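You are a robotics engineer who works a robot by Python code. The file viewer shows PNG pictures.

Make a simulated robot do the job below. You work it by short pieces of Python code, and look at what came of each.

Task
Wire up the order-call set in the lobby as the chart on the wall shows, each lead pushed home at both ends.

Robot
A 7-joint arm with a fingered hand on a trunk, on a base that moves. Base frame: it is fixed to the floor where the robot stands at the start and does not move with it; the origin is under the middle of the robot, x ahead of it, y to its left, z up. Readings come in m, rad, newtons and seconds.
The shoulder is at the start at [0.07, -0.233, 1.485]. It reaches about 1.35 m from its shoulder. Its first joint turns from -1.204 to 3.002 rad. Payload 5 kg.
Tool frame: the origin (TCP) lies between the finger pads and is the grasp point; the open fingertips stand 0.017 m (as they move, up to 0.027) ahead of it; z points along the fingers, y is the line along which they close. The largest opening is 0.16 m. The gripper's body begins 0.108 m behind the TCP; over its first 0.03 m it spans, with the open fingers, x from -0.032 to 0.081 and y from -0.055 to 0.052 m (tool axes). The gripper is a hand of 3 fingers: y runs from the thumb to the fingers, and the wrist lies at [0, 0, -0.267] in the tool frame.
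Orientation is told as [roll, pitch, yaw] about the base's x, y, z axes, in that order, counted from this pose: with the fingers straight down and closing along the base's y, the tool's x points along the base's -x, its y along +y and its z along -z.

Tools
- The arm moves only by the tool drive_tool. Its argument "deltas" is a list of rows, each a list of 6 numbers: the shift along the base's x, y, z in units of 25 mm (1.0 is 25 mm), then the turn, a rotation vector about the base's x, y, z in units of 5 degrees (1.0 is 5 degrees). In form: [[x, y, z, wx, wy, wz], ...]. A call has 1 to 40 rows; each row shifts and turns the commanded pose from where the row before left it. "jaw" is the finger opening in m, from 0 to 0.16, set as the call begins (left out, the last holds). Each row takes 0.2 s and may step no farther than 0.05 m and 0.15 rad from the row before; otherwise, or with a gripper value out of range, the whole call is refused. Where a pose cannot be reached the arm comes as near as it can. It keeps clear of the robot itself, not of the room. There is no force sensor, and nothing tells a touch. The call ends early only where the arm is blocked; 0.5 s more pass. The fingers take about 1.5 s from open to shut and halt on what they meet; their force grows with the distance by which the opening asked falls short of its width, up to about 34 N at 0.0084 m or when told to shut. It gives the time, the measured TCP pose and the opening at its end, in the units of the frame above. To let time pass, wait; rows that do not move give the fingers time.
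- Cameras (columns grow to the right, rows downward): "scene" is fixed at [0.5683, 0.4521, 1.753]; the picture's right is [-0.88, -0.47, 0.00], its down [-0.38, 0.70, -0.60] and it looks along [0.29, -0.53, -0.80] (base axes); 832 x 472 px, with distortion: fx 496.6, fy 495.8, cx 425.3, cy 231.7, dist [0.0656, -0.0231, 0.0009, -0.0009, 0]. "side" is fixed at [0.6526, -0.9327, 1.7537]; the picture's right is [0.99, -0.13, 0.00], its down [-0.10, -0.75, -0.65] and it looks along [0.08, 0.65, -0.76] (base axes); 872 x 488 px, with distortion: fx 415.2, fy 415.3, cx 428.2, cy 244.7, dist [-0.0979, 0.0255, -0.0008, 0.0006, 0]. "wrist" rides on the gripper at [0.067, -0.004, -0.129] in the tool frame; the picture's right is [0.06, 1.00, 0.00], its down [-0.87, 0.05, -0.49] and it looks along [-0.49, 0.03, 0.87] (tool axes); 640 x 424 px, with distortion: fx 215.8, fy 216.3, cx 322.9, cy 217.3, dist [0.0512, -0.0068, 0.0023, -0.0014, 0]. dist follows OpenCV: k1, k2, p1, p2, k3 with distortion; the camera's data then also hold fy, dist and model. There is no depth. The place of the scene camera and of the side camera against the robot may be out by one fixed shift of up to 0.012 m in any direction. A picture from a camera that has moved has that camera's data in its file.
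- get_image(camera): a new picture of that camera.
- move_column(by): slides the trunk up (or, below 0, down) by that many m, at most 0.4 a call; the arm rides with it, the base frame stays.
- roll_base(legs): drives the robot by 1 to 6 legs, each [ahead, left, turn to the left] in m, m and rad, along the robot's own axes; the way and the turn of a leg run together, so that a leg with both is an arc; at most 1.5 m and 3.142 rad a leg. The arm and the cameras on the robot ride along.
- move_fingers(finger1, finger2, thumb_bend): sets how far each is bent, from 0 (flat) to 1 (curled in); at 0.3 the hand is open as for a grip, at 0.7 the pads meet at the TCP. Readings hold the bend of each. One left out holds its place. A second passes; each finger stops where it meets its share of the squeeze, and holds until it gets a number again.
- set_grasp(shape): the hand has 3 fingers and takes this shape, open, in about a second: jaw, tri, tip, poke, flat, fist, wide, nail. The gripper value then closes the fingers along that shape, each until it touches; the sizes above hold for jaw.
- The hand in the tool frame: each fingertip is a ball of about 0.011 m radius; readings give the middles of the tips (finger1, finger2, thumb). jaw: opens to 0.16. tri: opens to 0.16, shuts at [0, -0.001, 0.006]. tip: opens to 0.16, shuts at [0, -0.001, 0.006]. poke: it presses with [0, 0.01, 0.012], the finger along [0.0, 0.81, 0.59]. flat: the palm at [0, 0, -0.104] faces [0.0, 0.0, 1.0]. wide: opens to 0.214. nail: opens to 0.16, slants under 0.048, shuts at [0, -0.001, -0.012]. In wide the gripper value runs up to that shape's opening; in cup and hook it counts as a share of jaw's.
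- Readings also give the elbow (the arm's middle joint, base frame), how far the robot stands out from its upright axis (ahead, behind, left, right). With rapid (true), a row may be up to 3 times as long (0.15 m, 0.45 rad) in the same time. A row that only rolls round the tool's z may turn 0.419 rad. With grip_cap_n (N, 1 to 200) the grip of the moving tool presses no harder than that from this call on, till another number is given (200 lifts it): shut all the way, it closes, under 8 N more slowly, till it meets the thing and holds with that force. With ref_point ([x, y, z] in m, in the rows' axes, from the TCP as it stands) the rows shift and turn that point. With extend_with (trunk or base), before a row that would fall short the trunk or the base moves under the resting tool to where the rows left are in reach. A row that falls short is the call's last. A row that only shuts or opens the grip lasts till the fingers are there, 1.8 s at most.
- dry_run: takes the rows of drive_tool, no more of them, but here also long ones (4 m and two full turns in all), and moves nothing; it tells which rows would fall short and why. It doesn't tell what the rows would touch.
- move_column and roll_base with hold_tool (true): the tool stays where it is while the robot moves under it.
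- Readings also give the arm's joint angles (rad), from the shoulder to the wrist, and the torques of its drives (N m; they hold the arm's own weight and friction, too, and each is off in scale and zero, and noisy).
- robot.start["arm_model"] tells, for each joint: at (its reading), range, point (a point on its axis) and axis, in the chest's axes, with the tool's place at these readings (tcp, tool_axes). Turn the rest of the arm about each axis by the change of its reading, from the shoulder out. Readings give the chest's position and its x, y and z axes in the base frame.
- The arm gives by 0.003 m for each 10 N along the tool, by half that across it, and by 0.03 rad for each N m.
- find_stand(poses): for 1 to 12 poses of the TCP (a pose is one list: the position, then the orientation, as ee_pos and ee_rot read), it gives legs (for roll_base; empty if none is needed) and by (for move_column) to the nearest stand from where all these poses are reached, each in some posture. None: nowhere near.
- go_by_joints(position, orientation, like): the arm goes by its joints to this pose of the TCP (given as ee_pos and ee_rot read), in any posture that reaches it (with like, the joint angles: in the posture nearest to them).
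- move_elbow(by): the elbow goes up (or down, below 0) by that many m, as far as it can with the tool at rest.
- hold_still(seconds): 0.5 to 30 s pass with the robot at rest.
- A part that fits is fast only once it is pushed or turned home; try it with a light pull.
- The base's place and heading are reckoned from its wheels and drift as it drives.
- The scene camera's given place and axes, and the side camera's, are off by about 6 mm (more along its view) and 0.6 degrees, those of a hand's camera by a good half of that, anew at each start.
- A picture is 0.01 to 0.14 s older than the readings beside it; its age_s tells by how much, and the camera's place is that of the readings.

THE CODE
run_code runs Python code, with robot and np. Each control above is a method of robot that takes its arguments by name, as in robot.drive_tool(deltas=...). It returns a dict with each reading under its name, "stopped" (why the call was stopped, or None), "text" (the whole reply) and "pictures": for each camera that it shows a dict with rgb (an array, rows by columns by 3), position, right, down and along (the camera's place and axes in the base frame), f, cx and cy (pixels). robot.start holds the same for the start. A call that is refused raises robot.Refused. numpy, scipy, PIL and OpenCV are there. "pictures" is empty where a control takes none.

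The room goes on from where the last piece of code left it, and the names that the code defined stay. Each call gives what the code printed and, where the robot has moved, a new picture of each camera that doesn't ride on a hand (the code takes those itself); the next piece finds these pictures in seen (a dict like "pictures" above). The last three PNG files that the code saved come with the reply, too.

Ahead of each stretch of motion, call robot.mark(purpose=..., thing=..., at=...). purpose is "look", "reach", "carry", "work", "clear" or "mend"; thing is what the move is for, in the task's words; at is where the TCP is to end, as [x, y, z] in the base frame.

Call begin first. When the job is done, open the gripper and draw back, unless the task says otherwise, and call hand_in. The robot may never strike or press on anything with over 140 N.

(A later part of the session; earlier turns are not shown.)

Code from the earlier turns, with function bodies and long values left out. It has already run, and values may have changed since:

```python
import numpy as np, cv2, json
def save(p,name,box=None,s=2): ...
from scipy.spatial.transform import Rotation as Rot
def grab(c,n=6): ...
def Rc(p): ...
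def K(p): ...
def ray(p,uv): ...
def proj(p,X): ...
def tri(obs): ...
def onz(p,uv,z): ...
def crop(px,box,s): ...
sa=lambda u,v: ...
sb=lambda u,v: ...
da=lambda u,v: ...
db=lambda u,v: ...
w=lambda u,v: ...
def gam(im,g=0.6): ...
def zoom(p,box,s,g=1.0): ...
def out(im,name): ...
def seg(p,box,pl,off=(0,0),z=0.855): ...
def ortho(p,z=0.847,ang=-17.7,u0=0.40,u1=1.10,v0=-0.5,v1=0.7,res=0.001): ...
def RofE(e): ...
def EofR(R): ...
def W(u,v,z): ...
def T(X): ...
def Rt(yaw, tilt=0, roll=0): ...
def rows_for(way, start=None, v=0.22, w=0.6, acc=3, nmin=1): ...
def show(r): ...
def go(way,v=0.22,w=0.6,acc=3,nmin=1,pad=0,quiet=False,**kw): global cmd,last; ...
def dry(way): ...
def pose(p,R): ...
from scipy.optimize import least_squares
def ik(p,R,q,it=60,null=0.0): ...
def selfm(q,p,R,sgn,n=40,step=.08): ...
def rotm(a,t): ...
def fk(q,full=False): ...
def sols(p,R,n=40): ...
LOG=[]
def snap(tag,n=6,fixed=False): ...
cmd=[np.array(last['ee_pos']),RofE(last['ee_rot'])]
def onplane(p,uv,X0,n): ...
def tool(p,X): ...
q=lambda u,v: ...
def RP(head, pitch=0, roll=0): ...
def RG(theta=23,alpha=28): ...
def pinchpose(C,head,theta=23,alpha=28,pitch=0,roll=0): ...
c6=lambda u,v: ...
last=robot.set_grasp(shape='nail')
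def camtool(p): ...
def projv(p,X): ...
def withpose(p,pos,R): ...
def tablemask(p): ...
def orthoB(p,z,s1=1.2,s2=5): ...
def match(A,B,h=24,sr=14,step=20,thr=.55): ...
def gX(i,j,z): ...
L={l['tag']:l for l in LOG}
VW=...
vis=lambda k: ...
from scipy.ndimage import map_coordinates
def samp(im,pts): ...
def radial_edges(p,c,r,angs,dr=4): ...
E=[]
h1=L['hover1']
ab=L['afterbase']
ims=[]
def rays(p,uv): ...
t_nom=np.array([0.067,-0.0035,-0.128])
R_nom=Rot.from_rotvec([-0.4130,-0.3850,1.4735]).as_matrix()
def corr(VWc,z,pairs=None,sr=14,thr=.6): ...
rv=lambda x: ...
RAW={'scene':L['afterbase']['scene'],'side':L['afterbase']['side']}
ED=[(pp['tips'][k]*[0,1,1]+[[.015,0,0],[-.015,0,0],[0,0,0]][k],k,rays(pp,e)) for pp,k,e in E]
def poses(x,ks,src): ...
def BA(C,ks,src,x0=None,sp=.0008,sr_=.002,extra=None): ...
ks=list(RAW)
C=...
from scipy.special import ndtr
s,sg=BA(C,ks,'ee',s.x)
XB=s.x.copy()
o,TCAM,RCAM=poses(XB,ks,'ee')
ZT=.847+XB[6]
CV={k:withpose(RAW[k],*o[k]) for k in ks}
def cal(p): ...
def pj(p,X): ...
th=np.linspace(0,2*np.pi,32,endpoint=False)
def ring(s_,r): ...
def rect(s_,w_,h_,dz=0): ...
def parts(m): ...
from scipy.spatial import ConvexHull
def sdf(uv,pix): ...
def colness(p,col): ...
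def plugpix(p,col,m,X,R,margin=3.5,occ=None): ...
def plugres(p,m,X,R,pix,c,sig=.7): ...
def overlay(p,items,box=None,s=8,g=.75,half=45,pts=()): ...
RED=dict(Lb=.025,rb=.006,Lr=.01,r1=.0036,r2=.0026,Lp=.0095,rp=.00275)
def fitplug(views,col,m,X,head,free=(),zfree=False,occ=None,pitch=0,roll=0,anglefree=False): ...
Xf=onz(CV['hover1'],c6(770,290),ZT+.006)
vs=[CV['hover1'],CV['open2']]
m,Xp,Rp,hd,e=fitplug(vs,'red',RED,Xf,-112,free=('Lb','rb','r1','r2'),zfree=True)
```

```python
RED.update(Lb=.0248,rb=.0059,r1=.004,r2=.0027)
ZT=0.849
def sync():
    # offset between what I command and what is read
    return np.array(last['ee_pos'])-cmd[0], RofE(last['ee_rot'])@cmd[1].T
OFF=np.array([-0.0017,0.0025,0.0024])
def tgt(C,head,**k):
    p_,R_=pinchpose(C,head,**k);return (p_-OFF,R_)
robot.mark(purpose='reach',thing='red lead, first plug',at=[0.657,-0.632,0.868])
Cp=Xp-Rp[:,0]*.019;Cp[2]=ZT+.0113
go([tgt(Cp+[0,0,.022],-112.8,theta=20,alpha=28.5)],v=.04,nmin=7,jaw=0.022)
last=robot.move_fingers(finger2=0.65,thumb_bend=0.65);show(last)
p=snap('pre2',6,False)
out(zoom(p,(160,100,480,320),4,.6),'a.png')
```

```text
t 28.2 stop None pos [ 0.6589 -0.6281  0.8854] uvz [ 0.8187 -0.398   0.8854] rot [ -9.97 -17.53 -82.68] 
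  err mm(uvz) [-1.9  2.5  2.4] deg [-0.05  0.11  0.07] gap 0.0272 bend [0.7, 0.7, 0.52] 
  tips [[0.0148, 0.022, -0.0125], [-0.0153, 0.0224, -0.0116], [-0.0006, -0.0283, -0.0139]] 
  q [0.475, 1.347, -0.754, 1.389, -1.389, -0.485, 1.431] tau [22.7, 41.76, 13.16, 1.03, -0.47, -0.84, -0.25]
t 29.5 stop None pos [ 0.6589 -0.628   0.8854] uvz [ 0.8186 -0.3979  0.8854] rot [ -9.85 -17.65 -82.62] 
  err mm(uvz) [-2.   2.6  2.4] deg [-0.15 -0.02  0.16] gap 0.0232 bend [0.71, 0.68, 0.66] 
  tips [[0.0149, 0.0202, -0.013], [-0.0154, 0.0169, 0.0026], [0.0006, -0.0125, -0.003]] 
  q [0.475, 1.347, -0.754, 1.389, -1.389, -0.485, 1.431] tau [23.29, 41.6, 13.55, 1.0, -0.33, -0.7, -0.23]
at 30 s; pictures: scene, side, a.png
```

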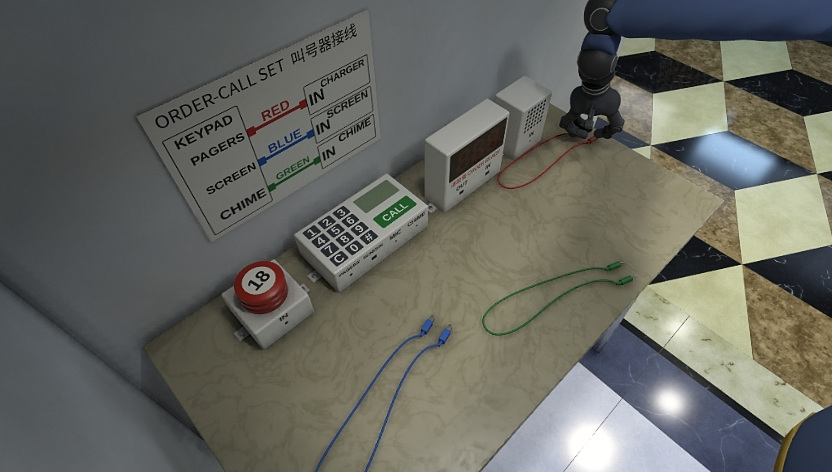

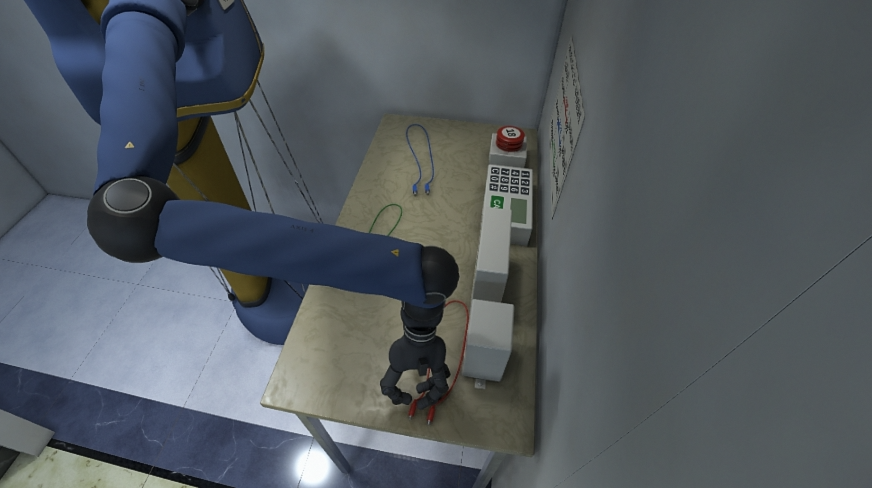

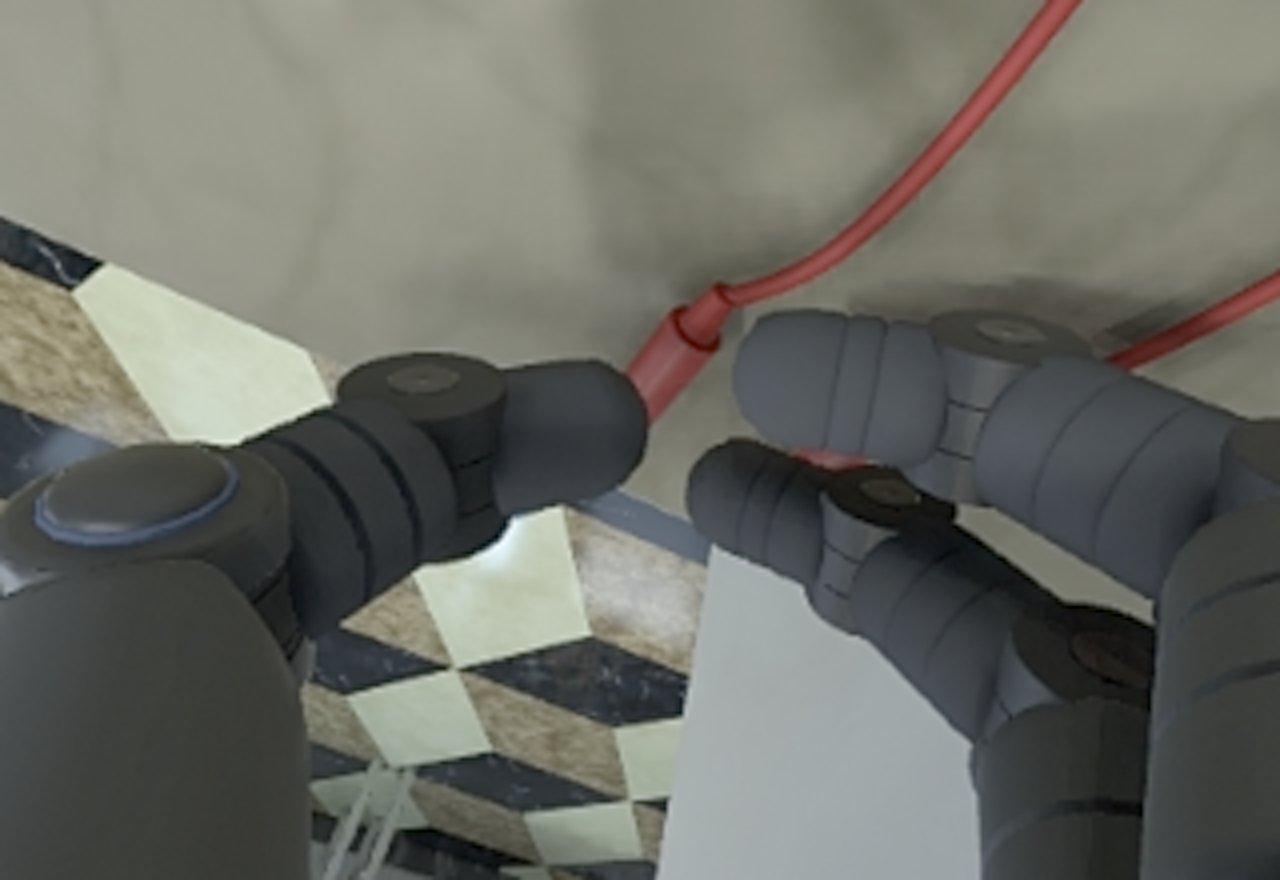

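```python
def handmask(p,thr=0.06):
    # dark, bluish-grey pixels = the hand
    im=cv2.GaussianBlur(p['f32'],(0,0),0.6);r,g,b=im[...,0],im[...,1],im[...,2]
    m=(b>=r-2)&(b-r<0.35*b+4)&(np.abs(g-r)<0.2*g+3)&(im.mean(2)<105)
    m=cv2.morphologyEx(m.astype(np.uint8),cv2.MORPH_OPEN,np.ones((3,3),np.uint8))
    return cv2.dilate(m,np.ones((5,5),np.uint8))>0
pc=cal(p)
m,X2,R2,hd,e=fitplug([pc],'red',RED,Xp,-112.8,occ=[handmask(pc)])
print(X2,hd,e,(X2-Xp)@Rp*1000)
out(np.hstack([overlay(pc,[(RED,Xp,Rp)],half=35,s=9),overlay(pc,[(RED,X2,R2)],half=35,s=9)]),'a.png')
print('f1 DIP',tool(pc,onplane(pc,q(1008,331) if callable(q) else crop((1008,331),(160,100),4),p['ee']+p['R'][:,0]*.028,p['R'][:,0])))
```

```text
[ 0.652  -0.6536  0.855 ] [-112.9587   -0.0123   -0.0024] 0.5328557864991997 [-1.9033  0.773   0.7298]
f1 DIP [ 0.028   0.0429 -0.0252]
at 30 s; pictures: a.png
```

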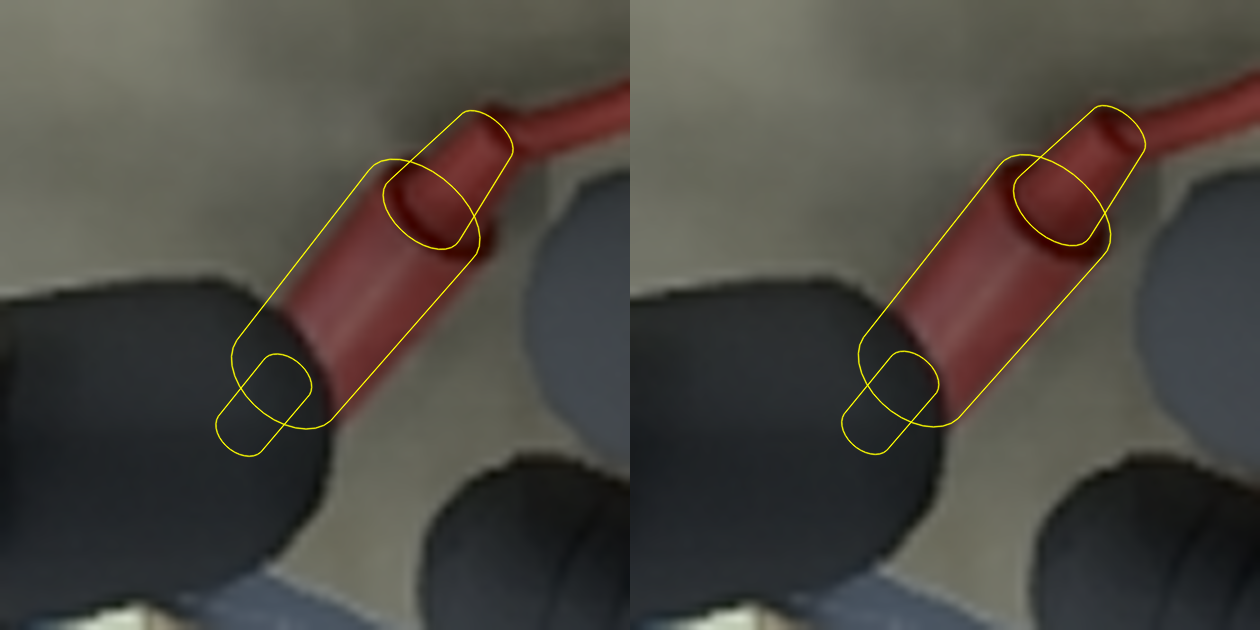

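```python
Cp=Xp-Rp[:,0]*.020+Rp[:,1]*.0009;Cp[2]=ZT+.0113
go([tgt(Cp+[0,0,.015],-112.8,theta=21.5,alpha=28.5),tgt(Cp,-112.8,theta=22,alpha=28.5)],v=.016,pad=1)
def balls(r=None):
    r=r or last;return np.array(r['ee_pos'])+np.array(r['fingertips'])@RofE(r['ee_rot']).T
print('ball bottoms',balls()[:,2]-[.0106,.0106,.0119])
p=snap('down1',6,False);pc=cal(p)
m,X2,R2,hd,e=fitplug([pc],'red',RED,Xp,-112.8,occ=[handmask(pc)])
print(X2,hd,e,(X2-Xp)@Rp*1000,'balls in plug frame',(balls()-X2)@R2*1000)
out(np.hstack([overlay(pc,[(RED,X2,R2)],half=60,s=9)]),'a.png')
```

```text
t 32.2 stop None pos [ 0.6598 -0.6272  0.8684] uvz [ 0.8193 -0.3969  0.8684] rot [-10.49 -19.42 -82.68] 
  err mm(uvz) [-2.3  2.6  7.7] deg [-0.15 -0.43 -0.09] gap 0.0333 bend [0.71, 0.66, 0.64] 
  tips [[0.0149, 0.0202, -0.013], [-0.0148, 0.019, 0.0063], [-0.0001, -0.0218, 0.0044]] 
  q [0.475, 1.316, -0.768, 1.367, -1.377, -0.534, 1.436] tau [17.51, 36.29, 9.21, 0.29, -0.09, 0.17, -0.36]
ball bottoms [0.8614 0.8536 0.8562]
[ 0.6509 -0.6539  0.856 ] [-112.2754    0.0641   -0.0055] 0.7451126546390793 [-1.1861 -0.0815  1.819 ] balls in plug frame [[-53.8993   8.9664  16.0461]
 [-21.8114  21.8025   8.1963]
 [-16.9045 -21.1546  12.0625]]
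at 32 s; pictures: scene, side, a.png
```

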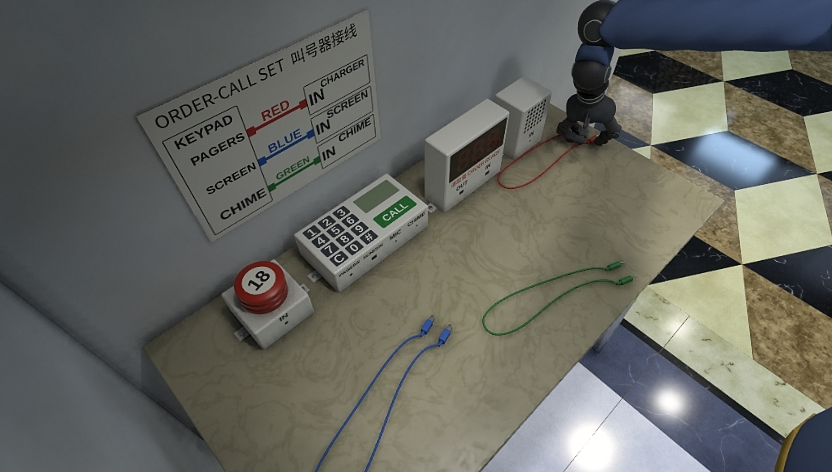

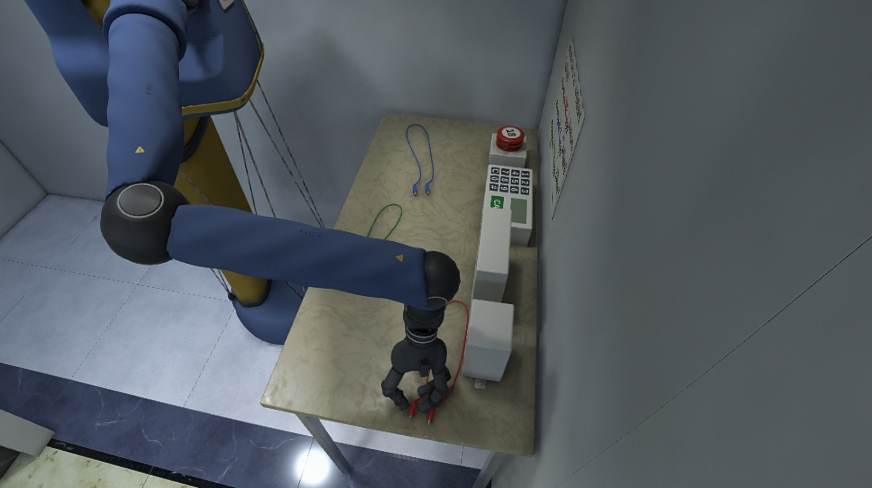

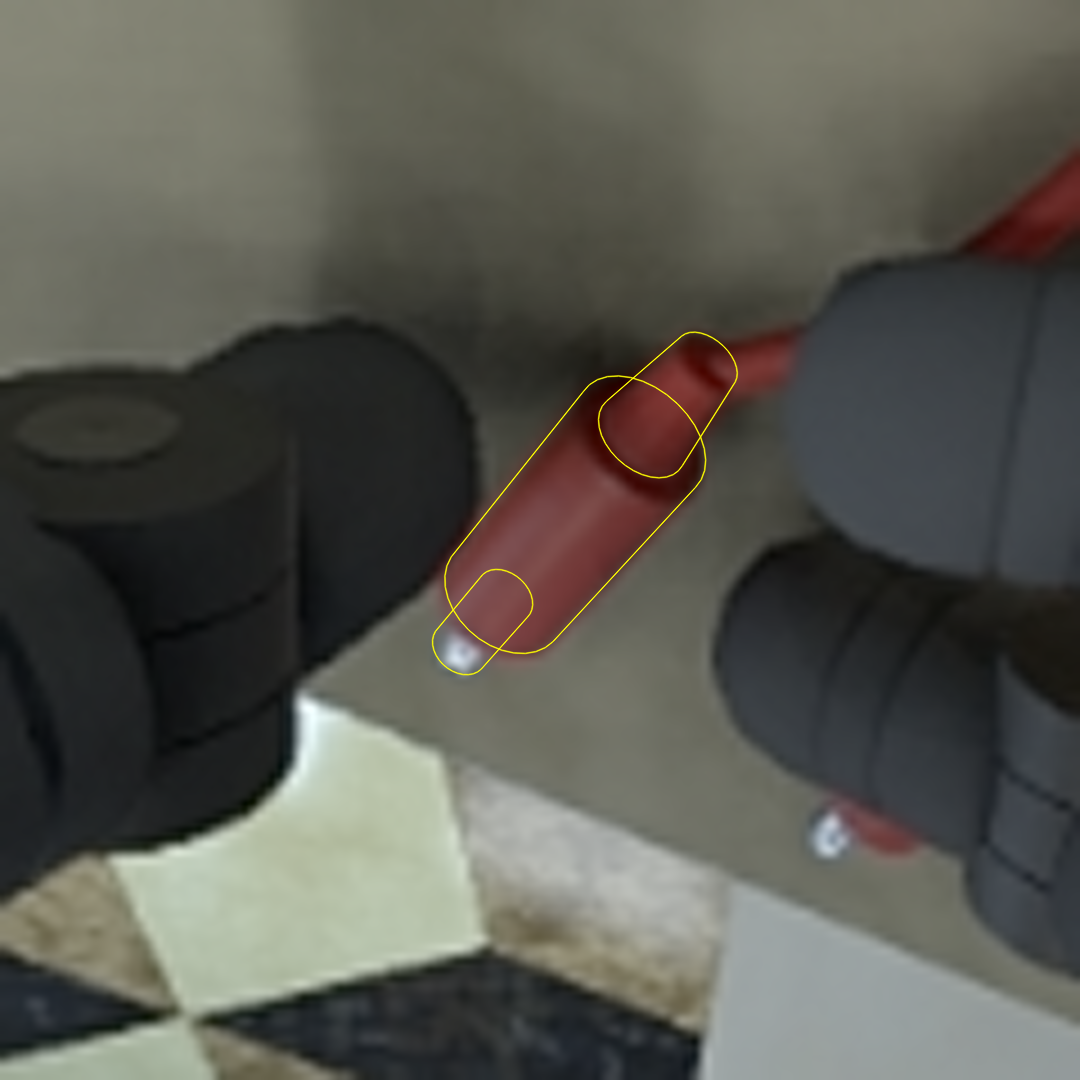

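```python
L={l['tag']:l for l in LOG}
for k in ['pre2','down1']: RAW[k]=L[k]
ks=list(RAW)
x0=np.r_[XB,np.zeros(12)]
for it in range(2):
    o,tc,Rcam=poses(x0,ks,'ee');VWc={k:withpose(RAW[k],*o[k]) for k in ks};C=corr(VWc,.847+x0[6],sr=6,thr=.55)
    s,sg=BA(C,ks,'ee',x0);x0=s.x
print([(a,b,len(c)) for a,b,c,d in C if b in('pre2','down1')])
print('cost',round(s.cost,1),len(s.fun),'he',(s.x[:6]*1000).round(1),'sg',(sg[:7]*1000).round(1),'z',.847+s.x[6],'rad',s.x[7:9]*1000)
for i,k in enumerate(ks): print('  ',k,(s.x[9+6*i:15+6*i]*1000).round(1))
o,tc,Rcam=poses(s.x,ks,'ee');CV={k:withpose(RAW[k],*o[k]) for k in ks}
vs=[CV[k] for k in['hover1','open2','pre2','down1']]
m,X3,R3,hd,e=fitplug(vs,'red',RED,Xp,-112,free=('Lb','rb'),zfree=True,occ=[handmask(v) for v in vs])
print(m,X3,hd,e)
out(np.hstack([overlay(v,[(m,X3,R3)],half=28,s=6) for v in vs]),'a.png')
out(zoom(L['down1'],(200,140,440,280),6,.45),'b.png')
out(zoom(grab('side'),(370,360,470,440),12,.5),'c.png')
```

```text
[('scene', 'pre2', 24), ('scene', 'down1', 17), ('side', 'pre2', 14), ('side', 'down1', 9), ('afterbase', 'pre2', 25), ('afterbase', 'down1', 18), ('hover1', 'pre2', 28), ('hover1', 'down1', 14), ('pre1', 'pre2', 54), ('pre1', 'down1', 31), ('open2', 'pre2', 24), ('open2', 'down1', 8), ('pre2', 'down1', 45)]
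cost 591.8 3912 he [-2.4 -1.1 -1.3 -6.  -1.6  4.4] sg [0.3 0.5 0.4 1.4 1.8 1.7 1. ] z 0.8513012346471371 rad [0.0188 0.2892]
   scene [ -5.8 -18.4  -6.1  -6.6  -3.4   8.4]
   side [-2.9 -4.5 -4.6 -8.7 -1.2 -1.1]
   afterbase [ 2.9  1.1 -1.2  1.4  0.4 -0.5]
   hover1 [-0.1  0.6  0.2  1.9 -1.  -1. ]
   pre1 [-0.5 -0.3  0.5 -0.4 -1.6  0.9]
   open2 [ 0.3 -0.3 -0.4 -1.  -1.   1. ]
   pre2 [-1.2 -0.2  1.1  0.1  0.4  0.4]
   down1 [ 0.1 -0.3 -0.2 -1.2  0.1 -0.5]
{'Lb': np.float64(0.025342150675042207), 'rb': np.float64(0.005967107775055083), 'Lr': 0.01, 'r1': 0.004, 'r2': 0.0027, 'Lp': 0.0095, 'rp': 0.00275} [ 0.6508 -0.6544  0.8557] [-112.7302    0.0014    0.0063] 0.5187870196525574
at 32 s; pictures: a.png, b.png, c.png
```

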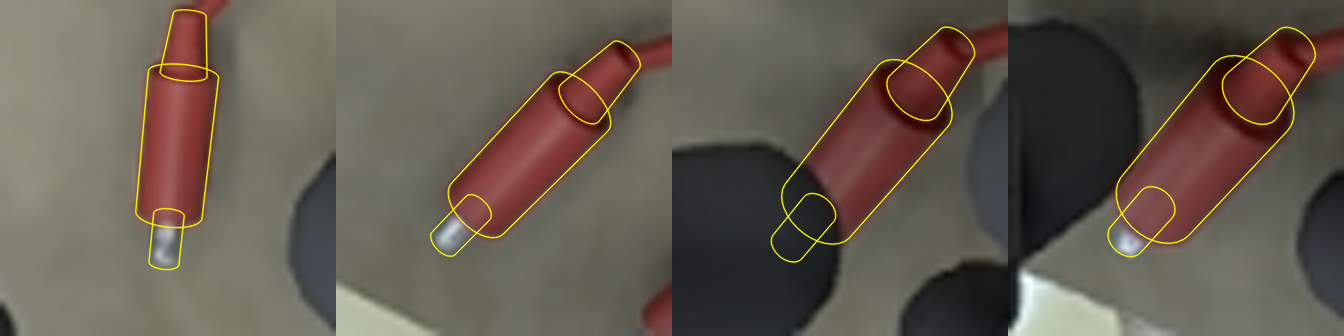

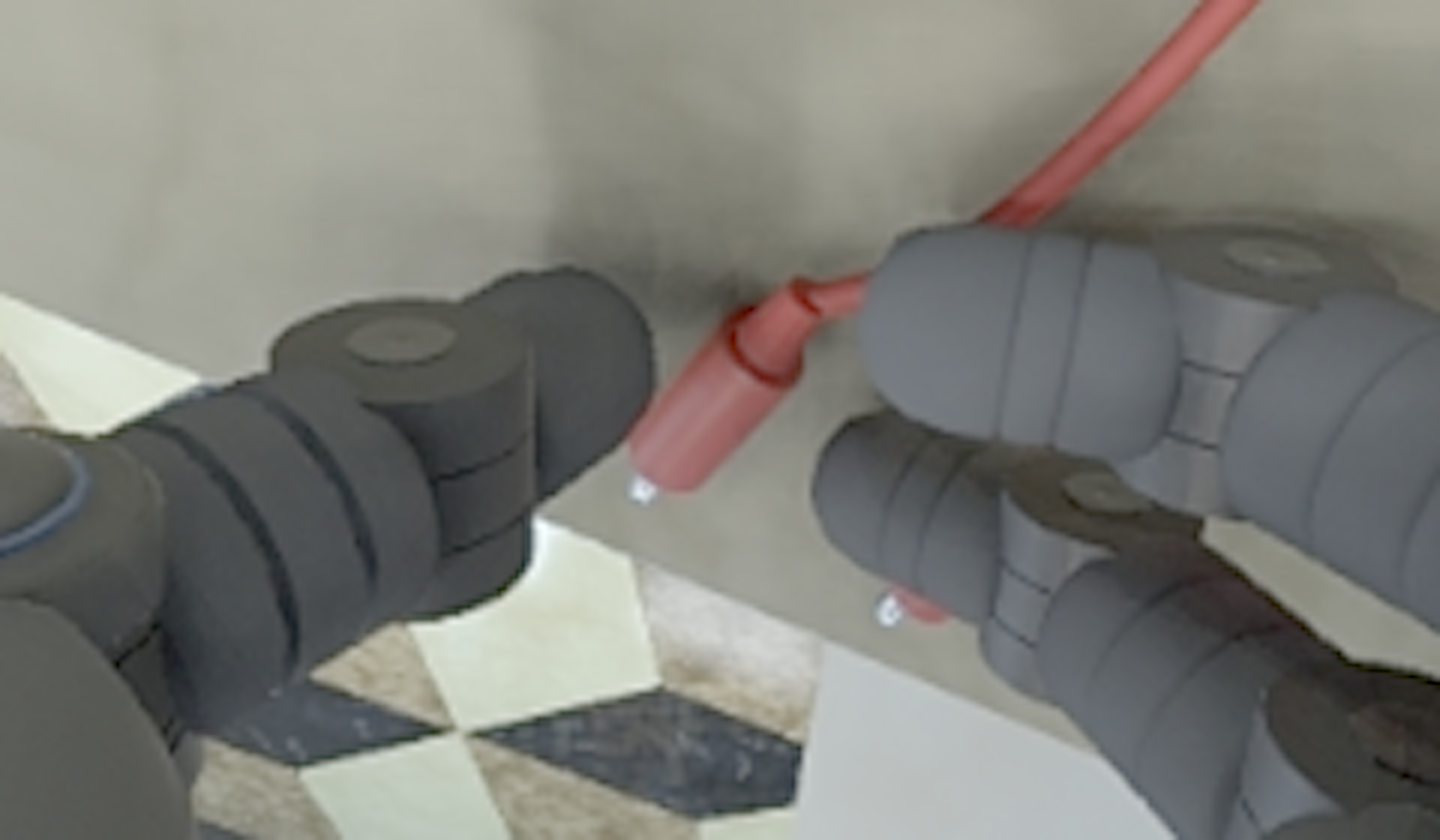

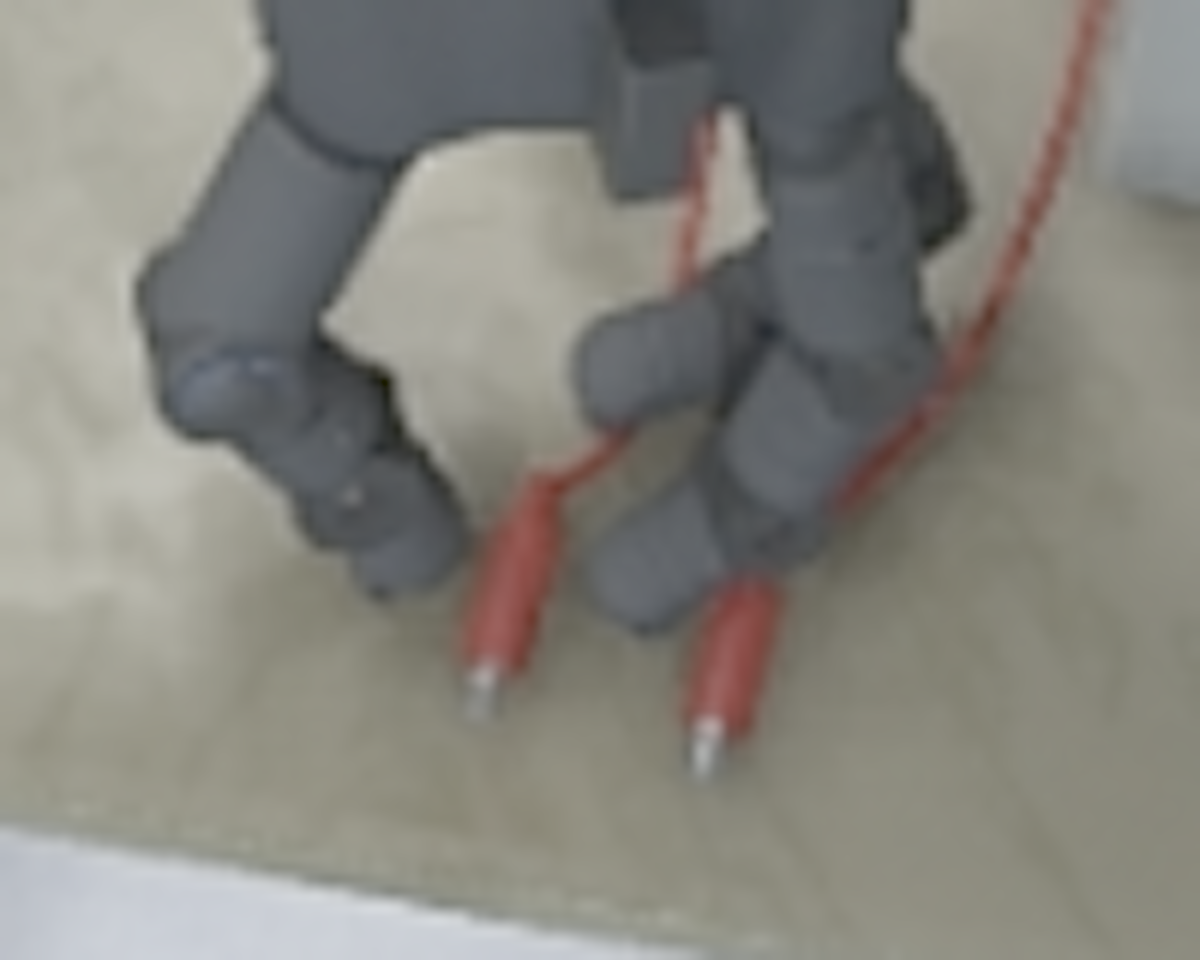

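```python
ZT=0.850
go([(cmd[0]+[0,0,.0025],cmd[1])],acc=1)
last=robot.move_fingers(finger2=0.72,thumb_bend=0.72);show(last)
print('ball bottoms',balls()[:,2]-[.0106,.0106,.0119])
p=snap('close1',6,False);pc=cal(p)
print('balls in plug frame',(balls()-X3)@R3*1000)
out(overlay(pc,[(RED,X3,R3)],half=60,s=9,g=.55),'a.png')
```

```text
t 32.9 stop None pos [ 0.6597 -0.6284  0.8688] uvz [ 0.8195 -0.3981  0.8688] rot [-10.66 -19.37 -82.79] 
  err mm(uvz) [-2.1  1.4  5.6] deg [-0.11 -0.26 -0.26] gap 0.0333 bend [0.71, 0.64, 0.64] 
  tips [[0.0149, 0.0202, -0.013], [-0.0149, 0.0235, 0.0065], [-0.0001, -0.0218, 0.0044]] 
  q [0.476, 1.318, -0.768, 1.365, -1.384, -0.534, 1.436] tau [22.52, 36.02, 11.96, 1.29, 0.86, -0.24, -0.34]
t 34.3 stop None pos [ 0.6603 -0.6268  0.8667] uvz [ 0.8196 -0.3964  0.8667] rot [-10.77 -19.08 -82.45] 
  err mm(uvz) [-2.   3.1  3.5] deg [ 0.16 -0.11  0.04] gap 0.0213 bend [0.71, 0.71, 0.72] 
  tips [[0.0149, 0.0202, -0.013], [-0.0151, 0.0075, 0.0055], [0.0004, -0.0084, 0.0026]] 
  q [0.478, 1.314, -0.768, 1.363, -1.386, -0.534, 1.435] tau [20.03, 38.98, 10.85, 1.0, -0.46, -0.36, -0.24]
ball bottoms [0.8597 0.8546 0.8537]
balls in plug frame [[-55.0808   8.7812  14.6748]
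 [-18.1026  11.9218   9.5474]
 [-24.7925  -9.4447   9.9841]]
at 34 s; pictures: scene, side, a.png
```

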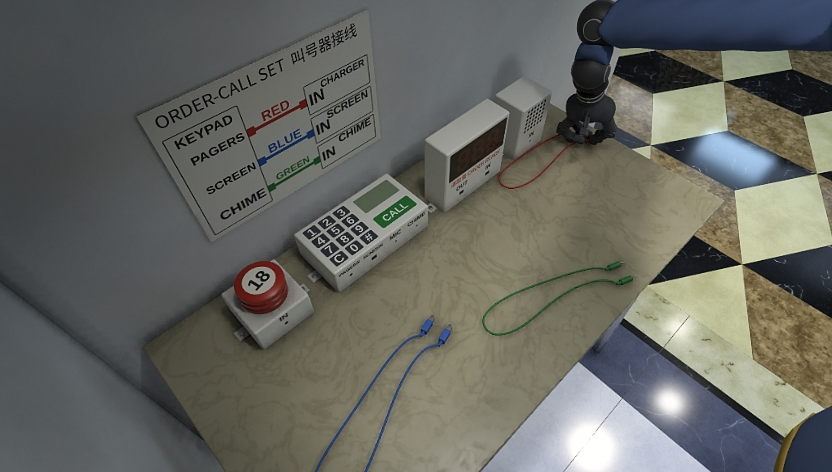

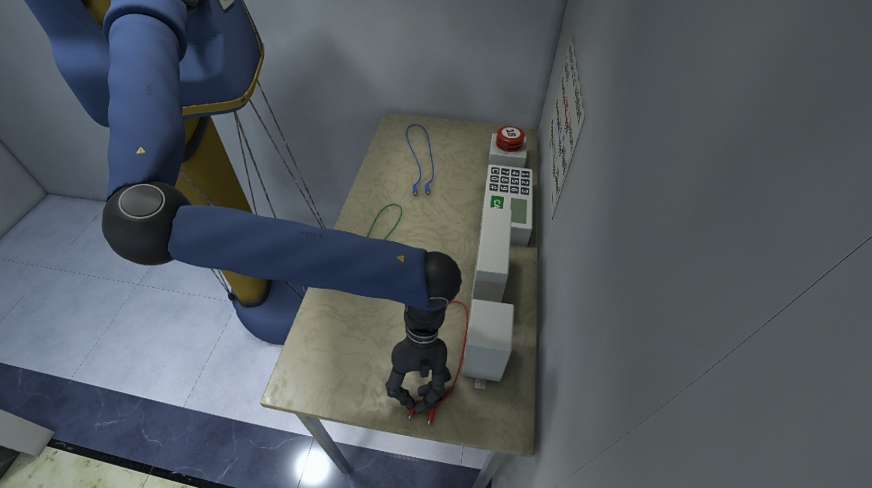

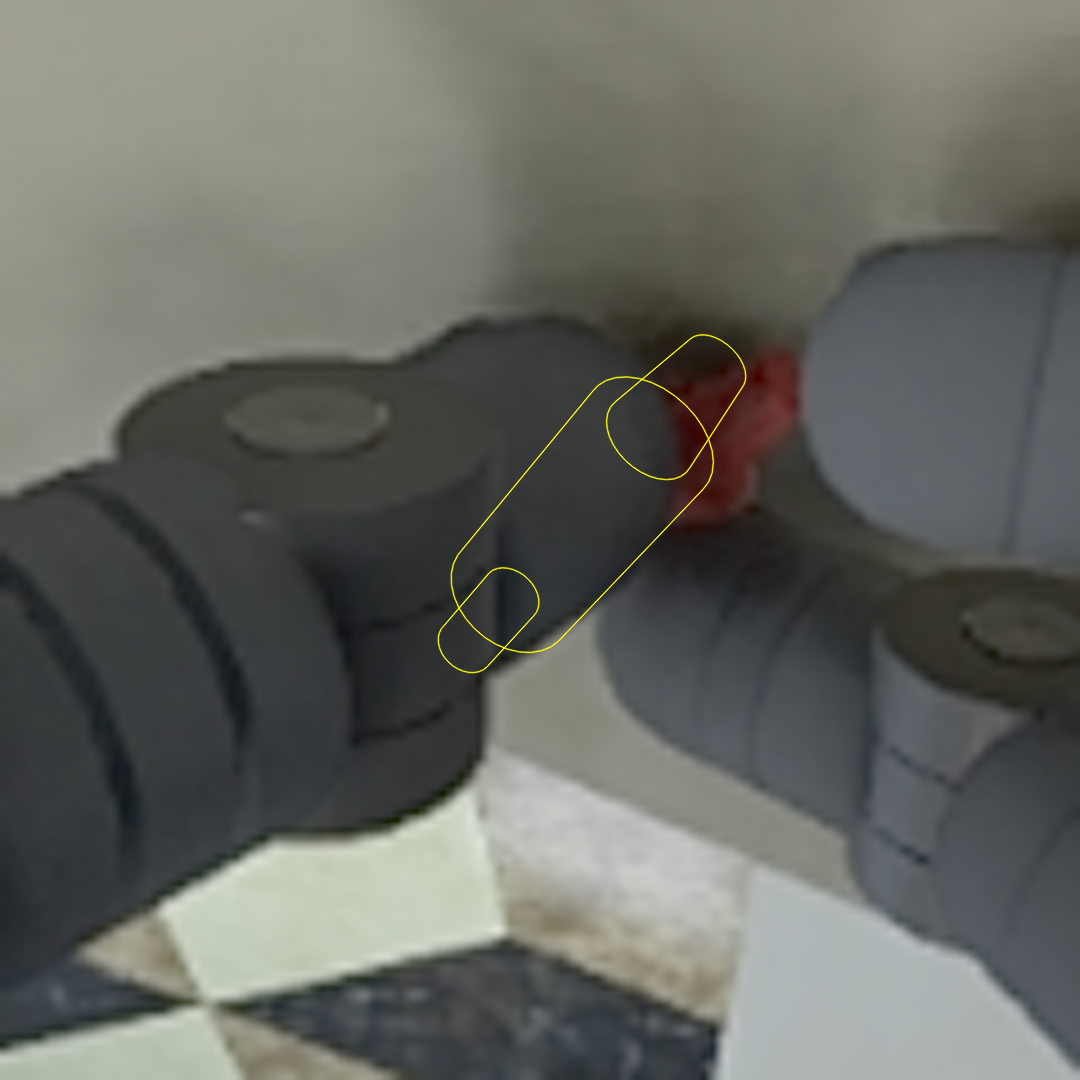

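```python
out(zoom(p,(240,150,420,260),7,.4),'a.png')
out(zoom(grab('side'),(370,360,470,440),12,.5),'b.png')
out(zoom(grab('scene'),(550,95,630,160),14,.5),'c.png')
```

```text
at 34 s; pictures: a.png, b.png, c.png
```

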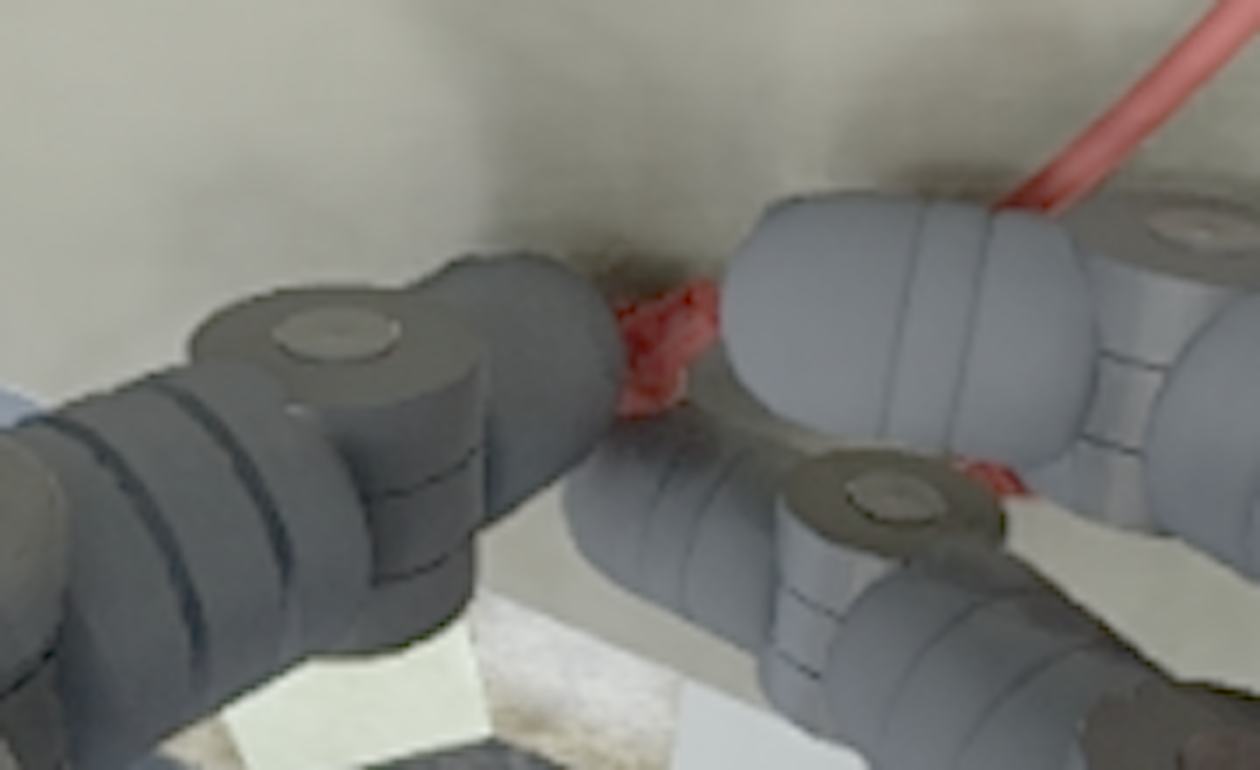

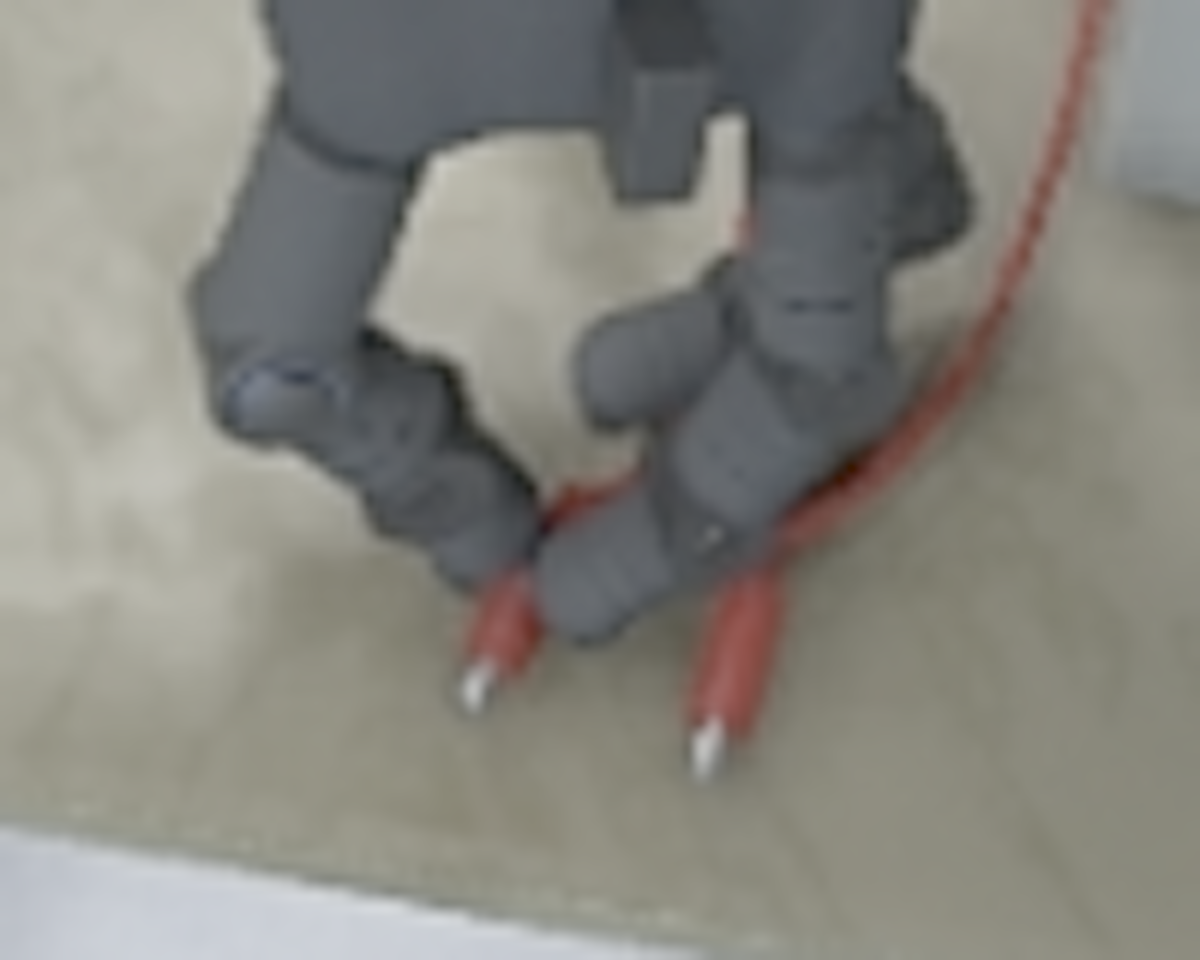

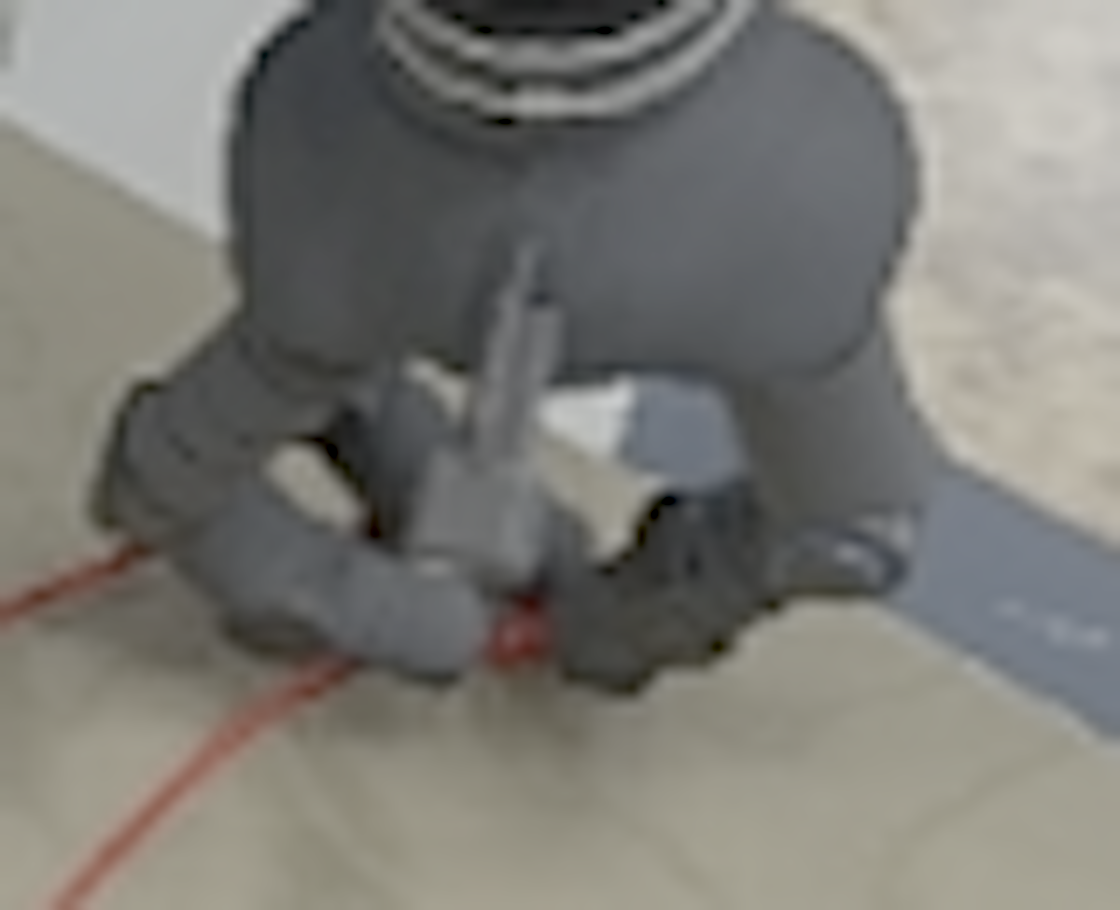

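```python
robot.mark(purpose='mend',thing='grip on the red plug',at=[float(x) for x in last['ee_pos']])
last=robot.move_fingers(finger2=0.695,thumb_bend=0.695);show(last)
print('ball bottoms',balls()[:,2]-[.0106,.0106,.0119])
p=snap('close2',6,False);pc=cal(p)
print('balls in plug frame',(balls()-X3)@R3*1000)
out(overlay(pc,[(RED,X3,R3)],half=60,s=9,g=.5),'a.png')
out(zoom(grab('side'),(370,360,470,440),12,.5),'b.png')
```

```text
t 35.6 stop None pos [ 0.6584 -0.629   0.8672] uvz [ 0.8185 -0.399   0.8672] rot [-11.   -19.14 -82.62] 
  err mm(uvz) [-3.1  0.5  4. ] deg [ 0.07  0.09 -0.2 ] gap 0.015 bend [0.71, 0.67, 0.75] 
  tips [[0.0149, 0.0202, -0.013], [-0.0145, 0.0148, 0.0076], [0.0001, -0.002, 0.0008]] 
  q [0.48, 1.314, -0.768, 1.361, -1.391, -0.534, 1.436] tau [20.99, 36.15, 11.63, 1.81, 0.66, 0.09, -0.3]
ball bottoms [0.8601 0.8516 0.8549]
balls in plug frame [[-52.2813   8.0005  15.0735]
 [-18.1804  17.1032   6.5792]
 [-25.2925  -4.5843  11.1304]]
at 36 s; pictures: scene, side, a.png, b.png
```

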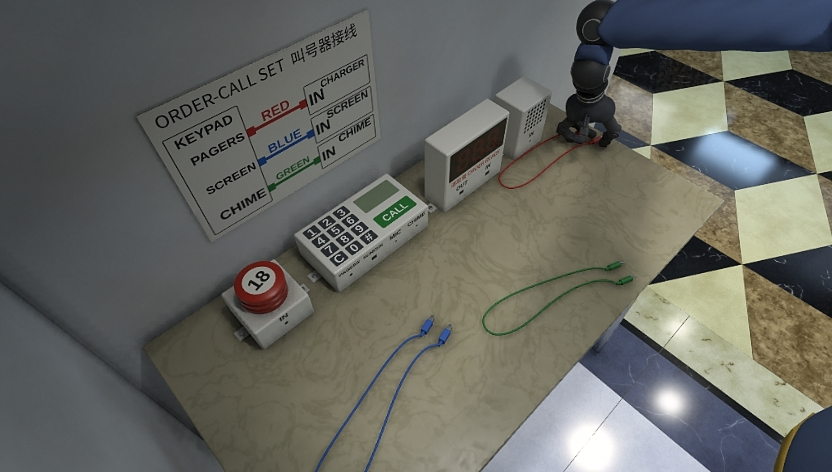

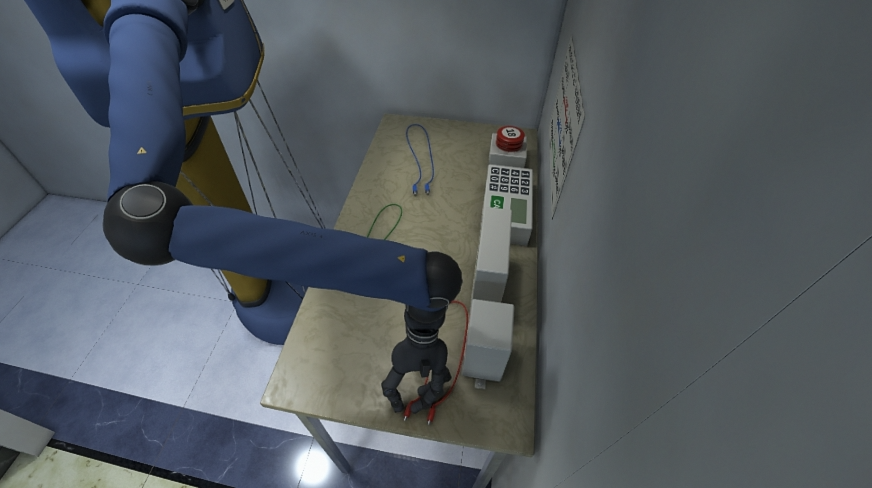

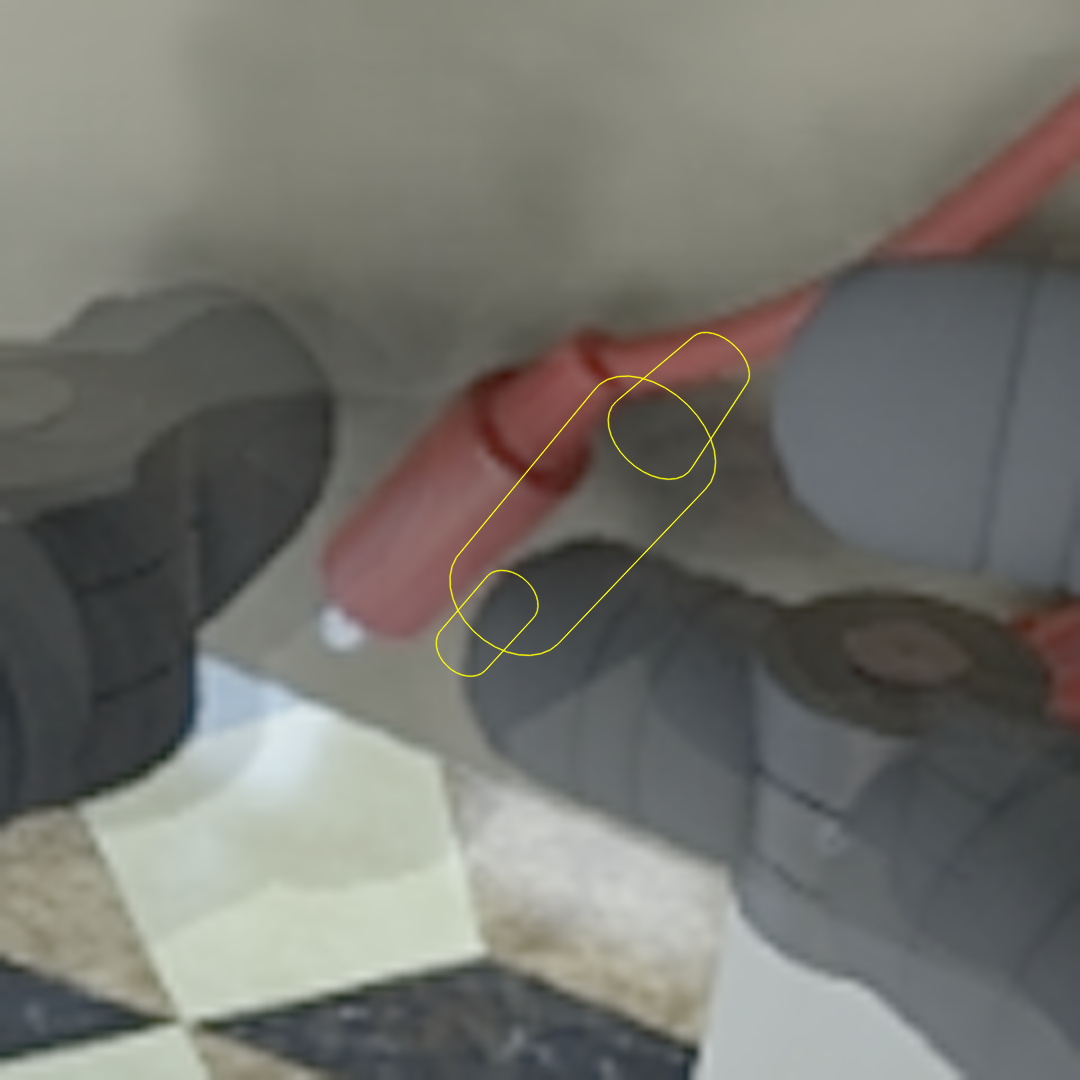

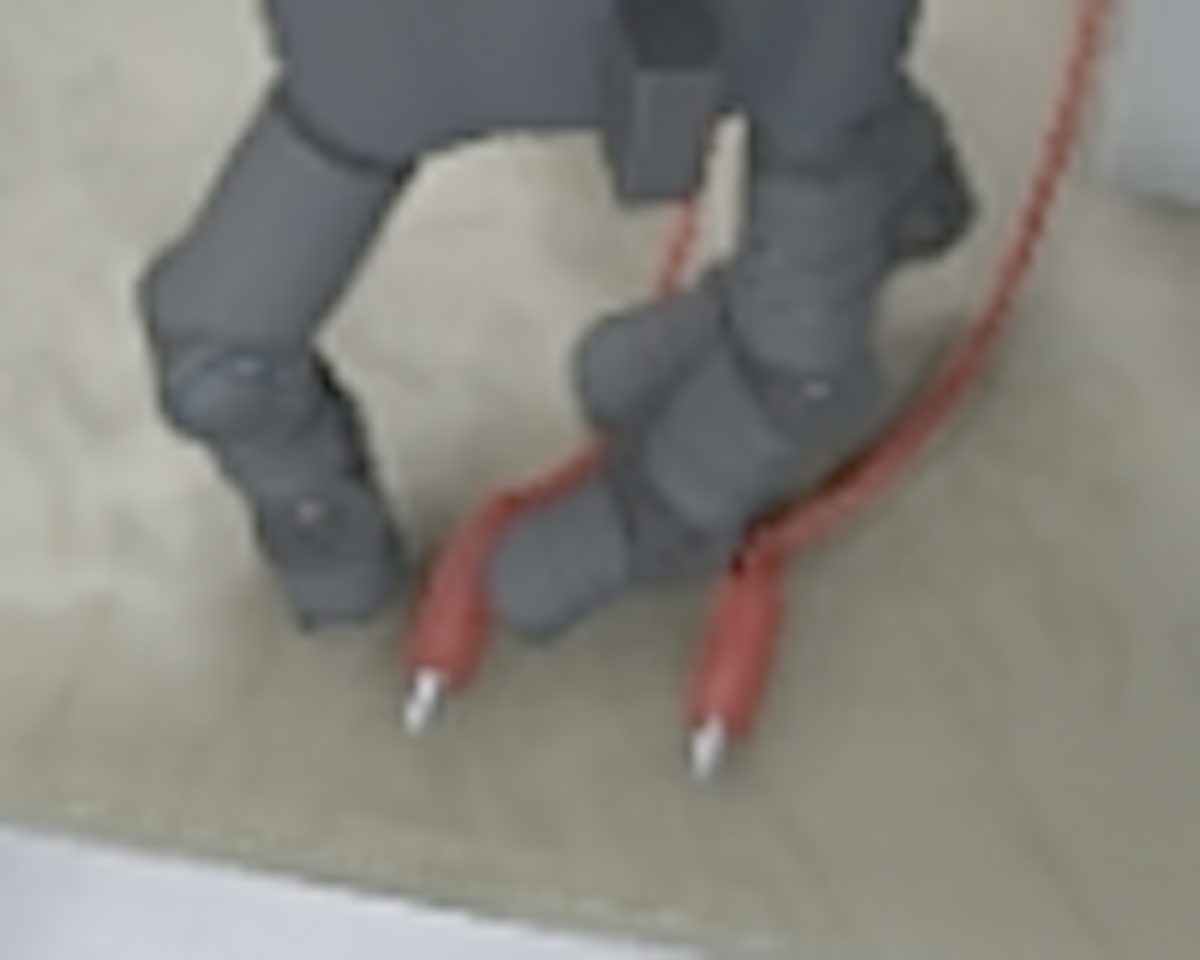

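```python
for i in range(3):
    last=robot.hold_still(seconds=0.5);print(last['clock'],last['ee_pos'],last['bend'],last['fingertips'],last['joint torques'])
p=snap('close3',4,False);pc=cal(p)
out(overlay(pc,[(RED,X3,R3)],half=60,s=9,g=.5),'a.png')
```

```text
36.8 [0.658, -0.6291, 0.8678] [0.71, 0.7, 0.68] [[0.0149, 0.0202, -0.013], [-0.0148, 0.0088, 0.0058], [0.0002, -0.0228, 0.0093]] [23.26, 34.73, 11.82, 2.02, 1.56, 0.04, -0.17]
37.3 [0.6582, -0.629, 0.8677] [0.71, 0.7, 0.68] [[0.0149, 0.0202, -0.013], [-0.0148, 0.0088, 0.0058], [0.0002, -0.0228, 0.0093]] [23.16, 34.33, 12.1, 1.95, 1.5, 0.14, -0.17]
37.8 [0.6583, -0.629, 0.8677] [0.71, 0.7, 0.68] [[0.0149, 0.0202, -0.013], [-0.0148, 0.0088, 0.0058], [0.0002, -0.0228, 0.0093]] [22.89, 34.58, 12.04, 2.03, 1.58, 0.2, -0.17]
at 38 s; pictures: scene, side, a.png
```

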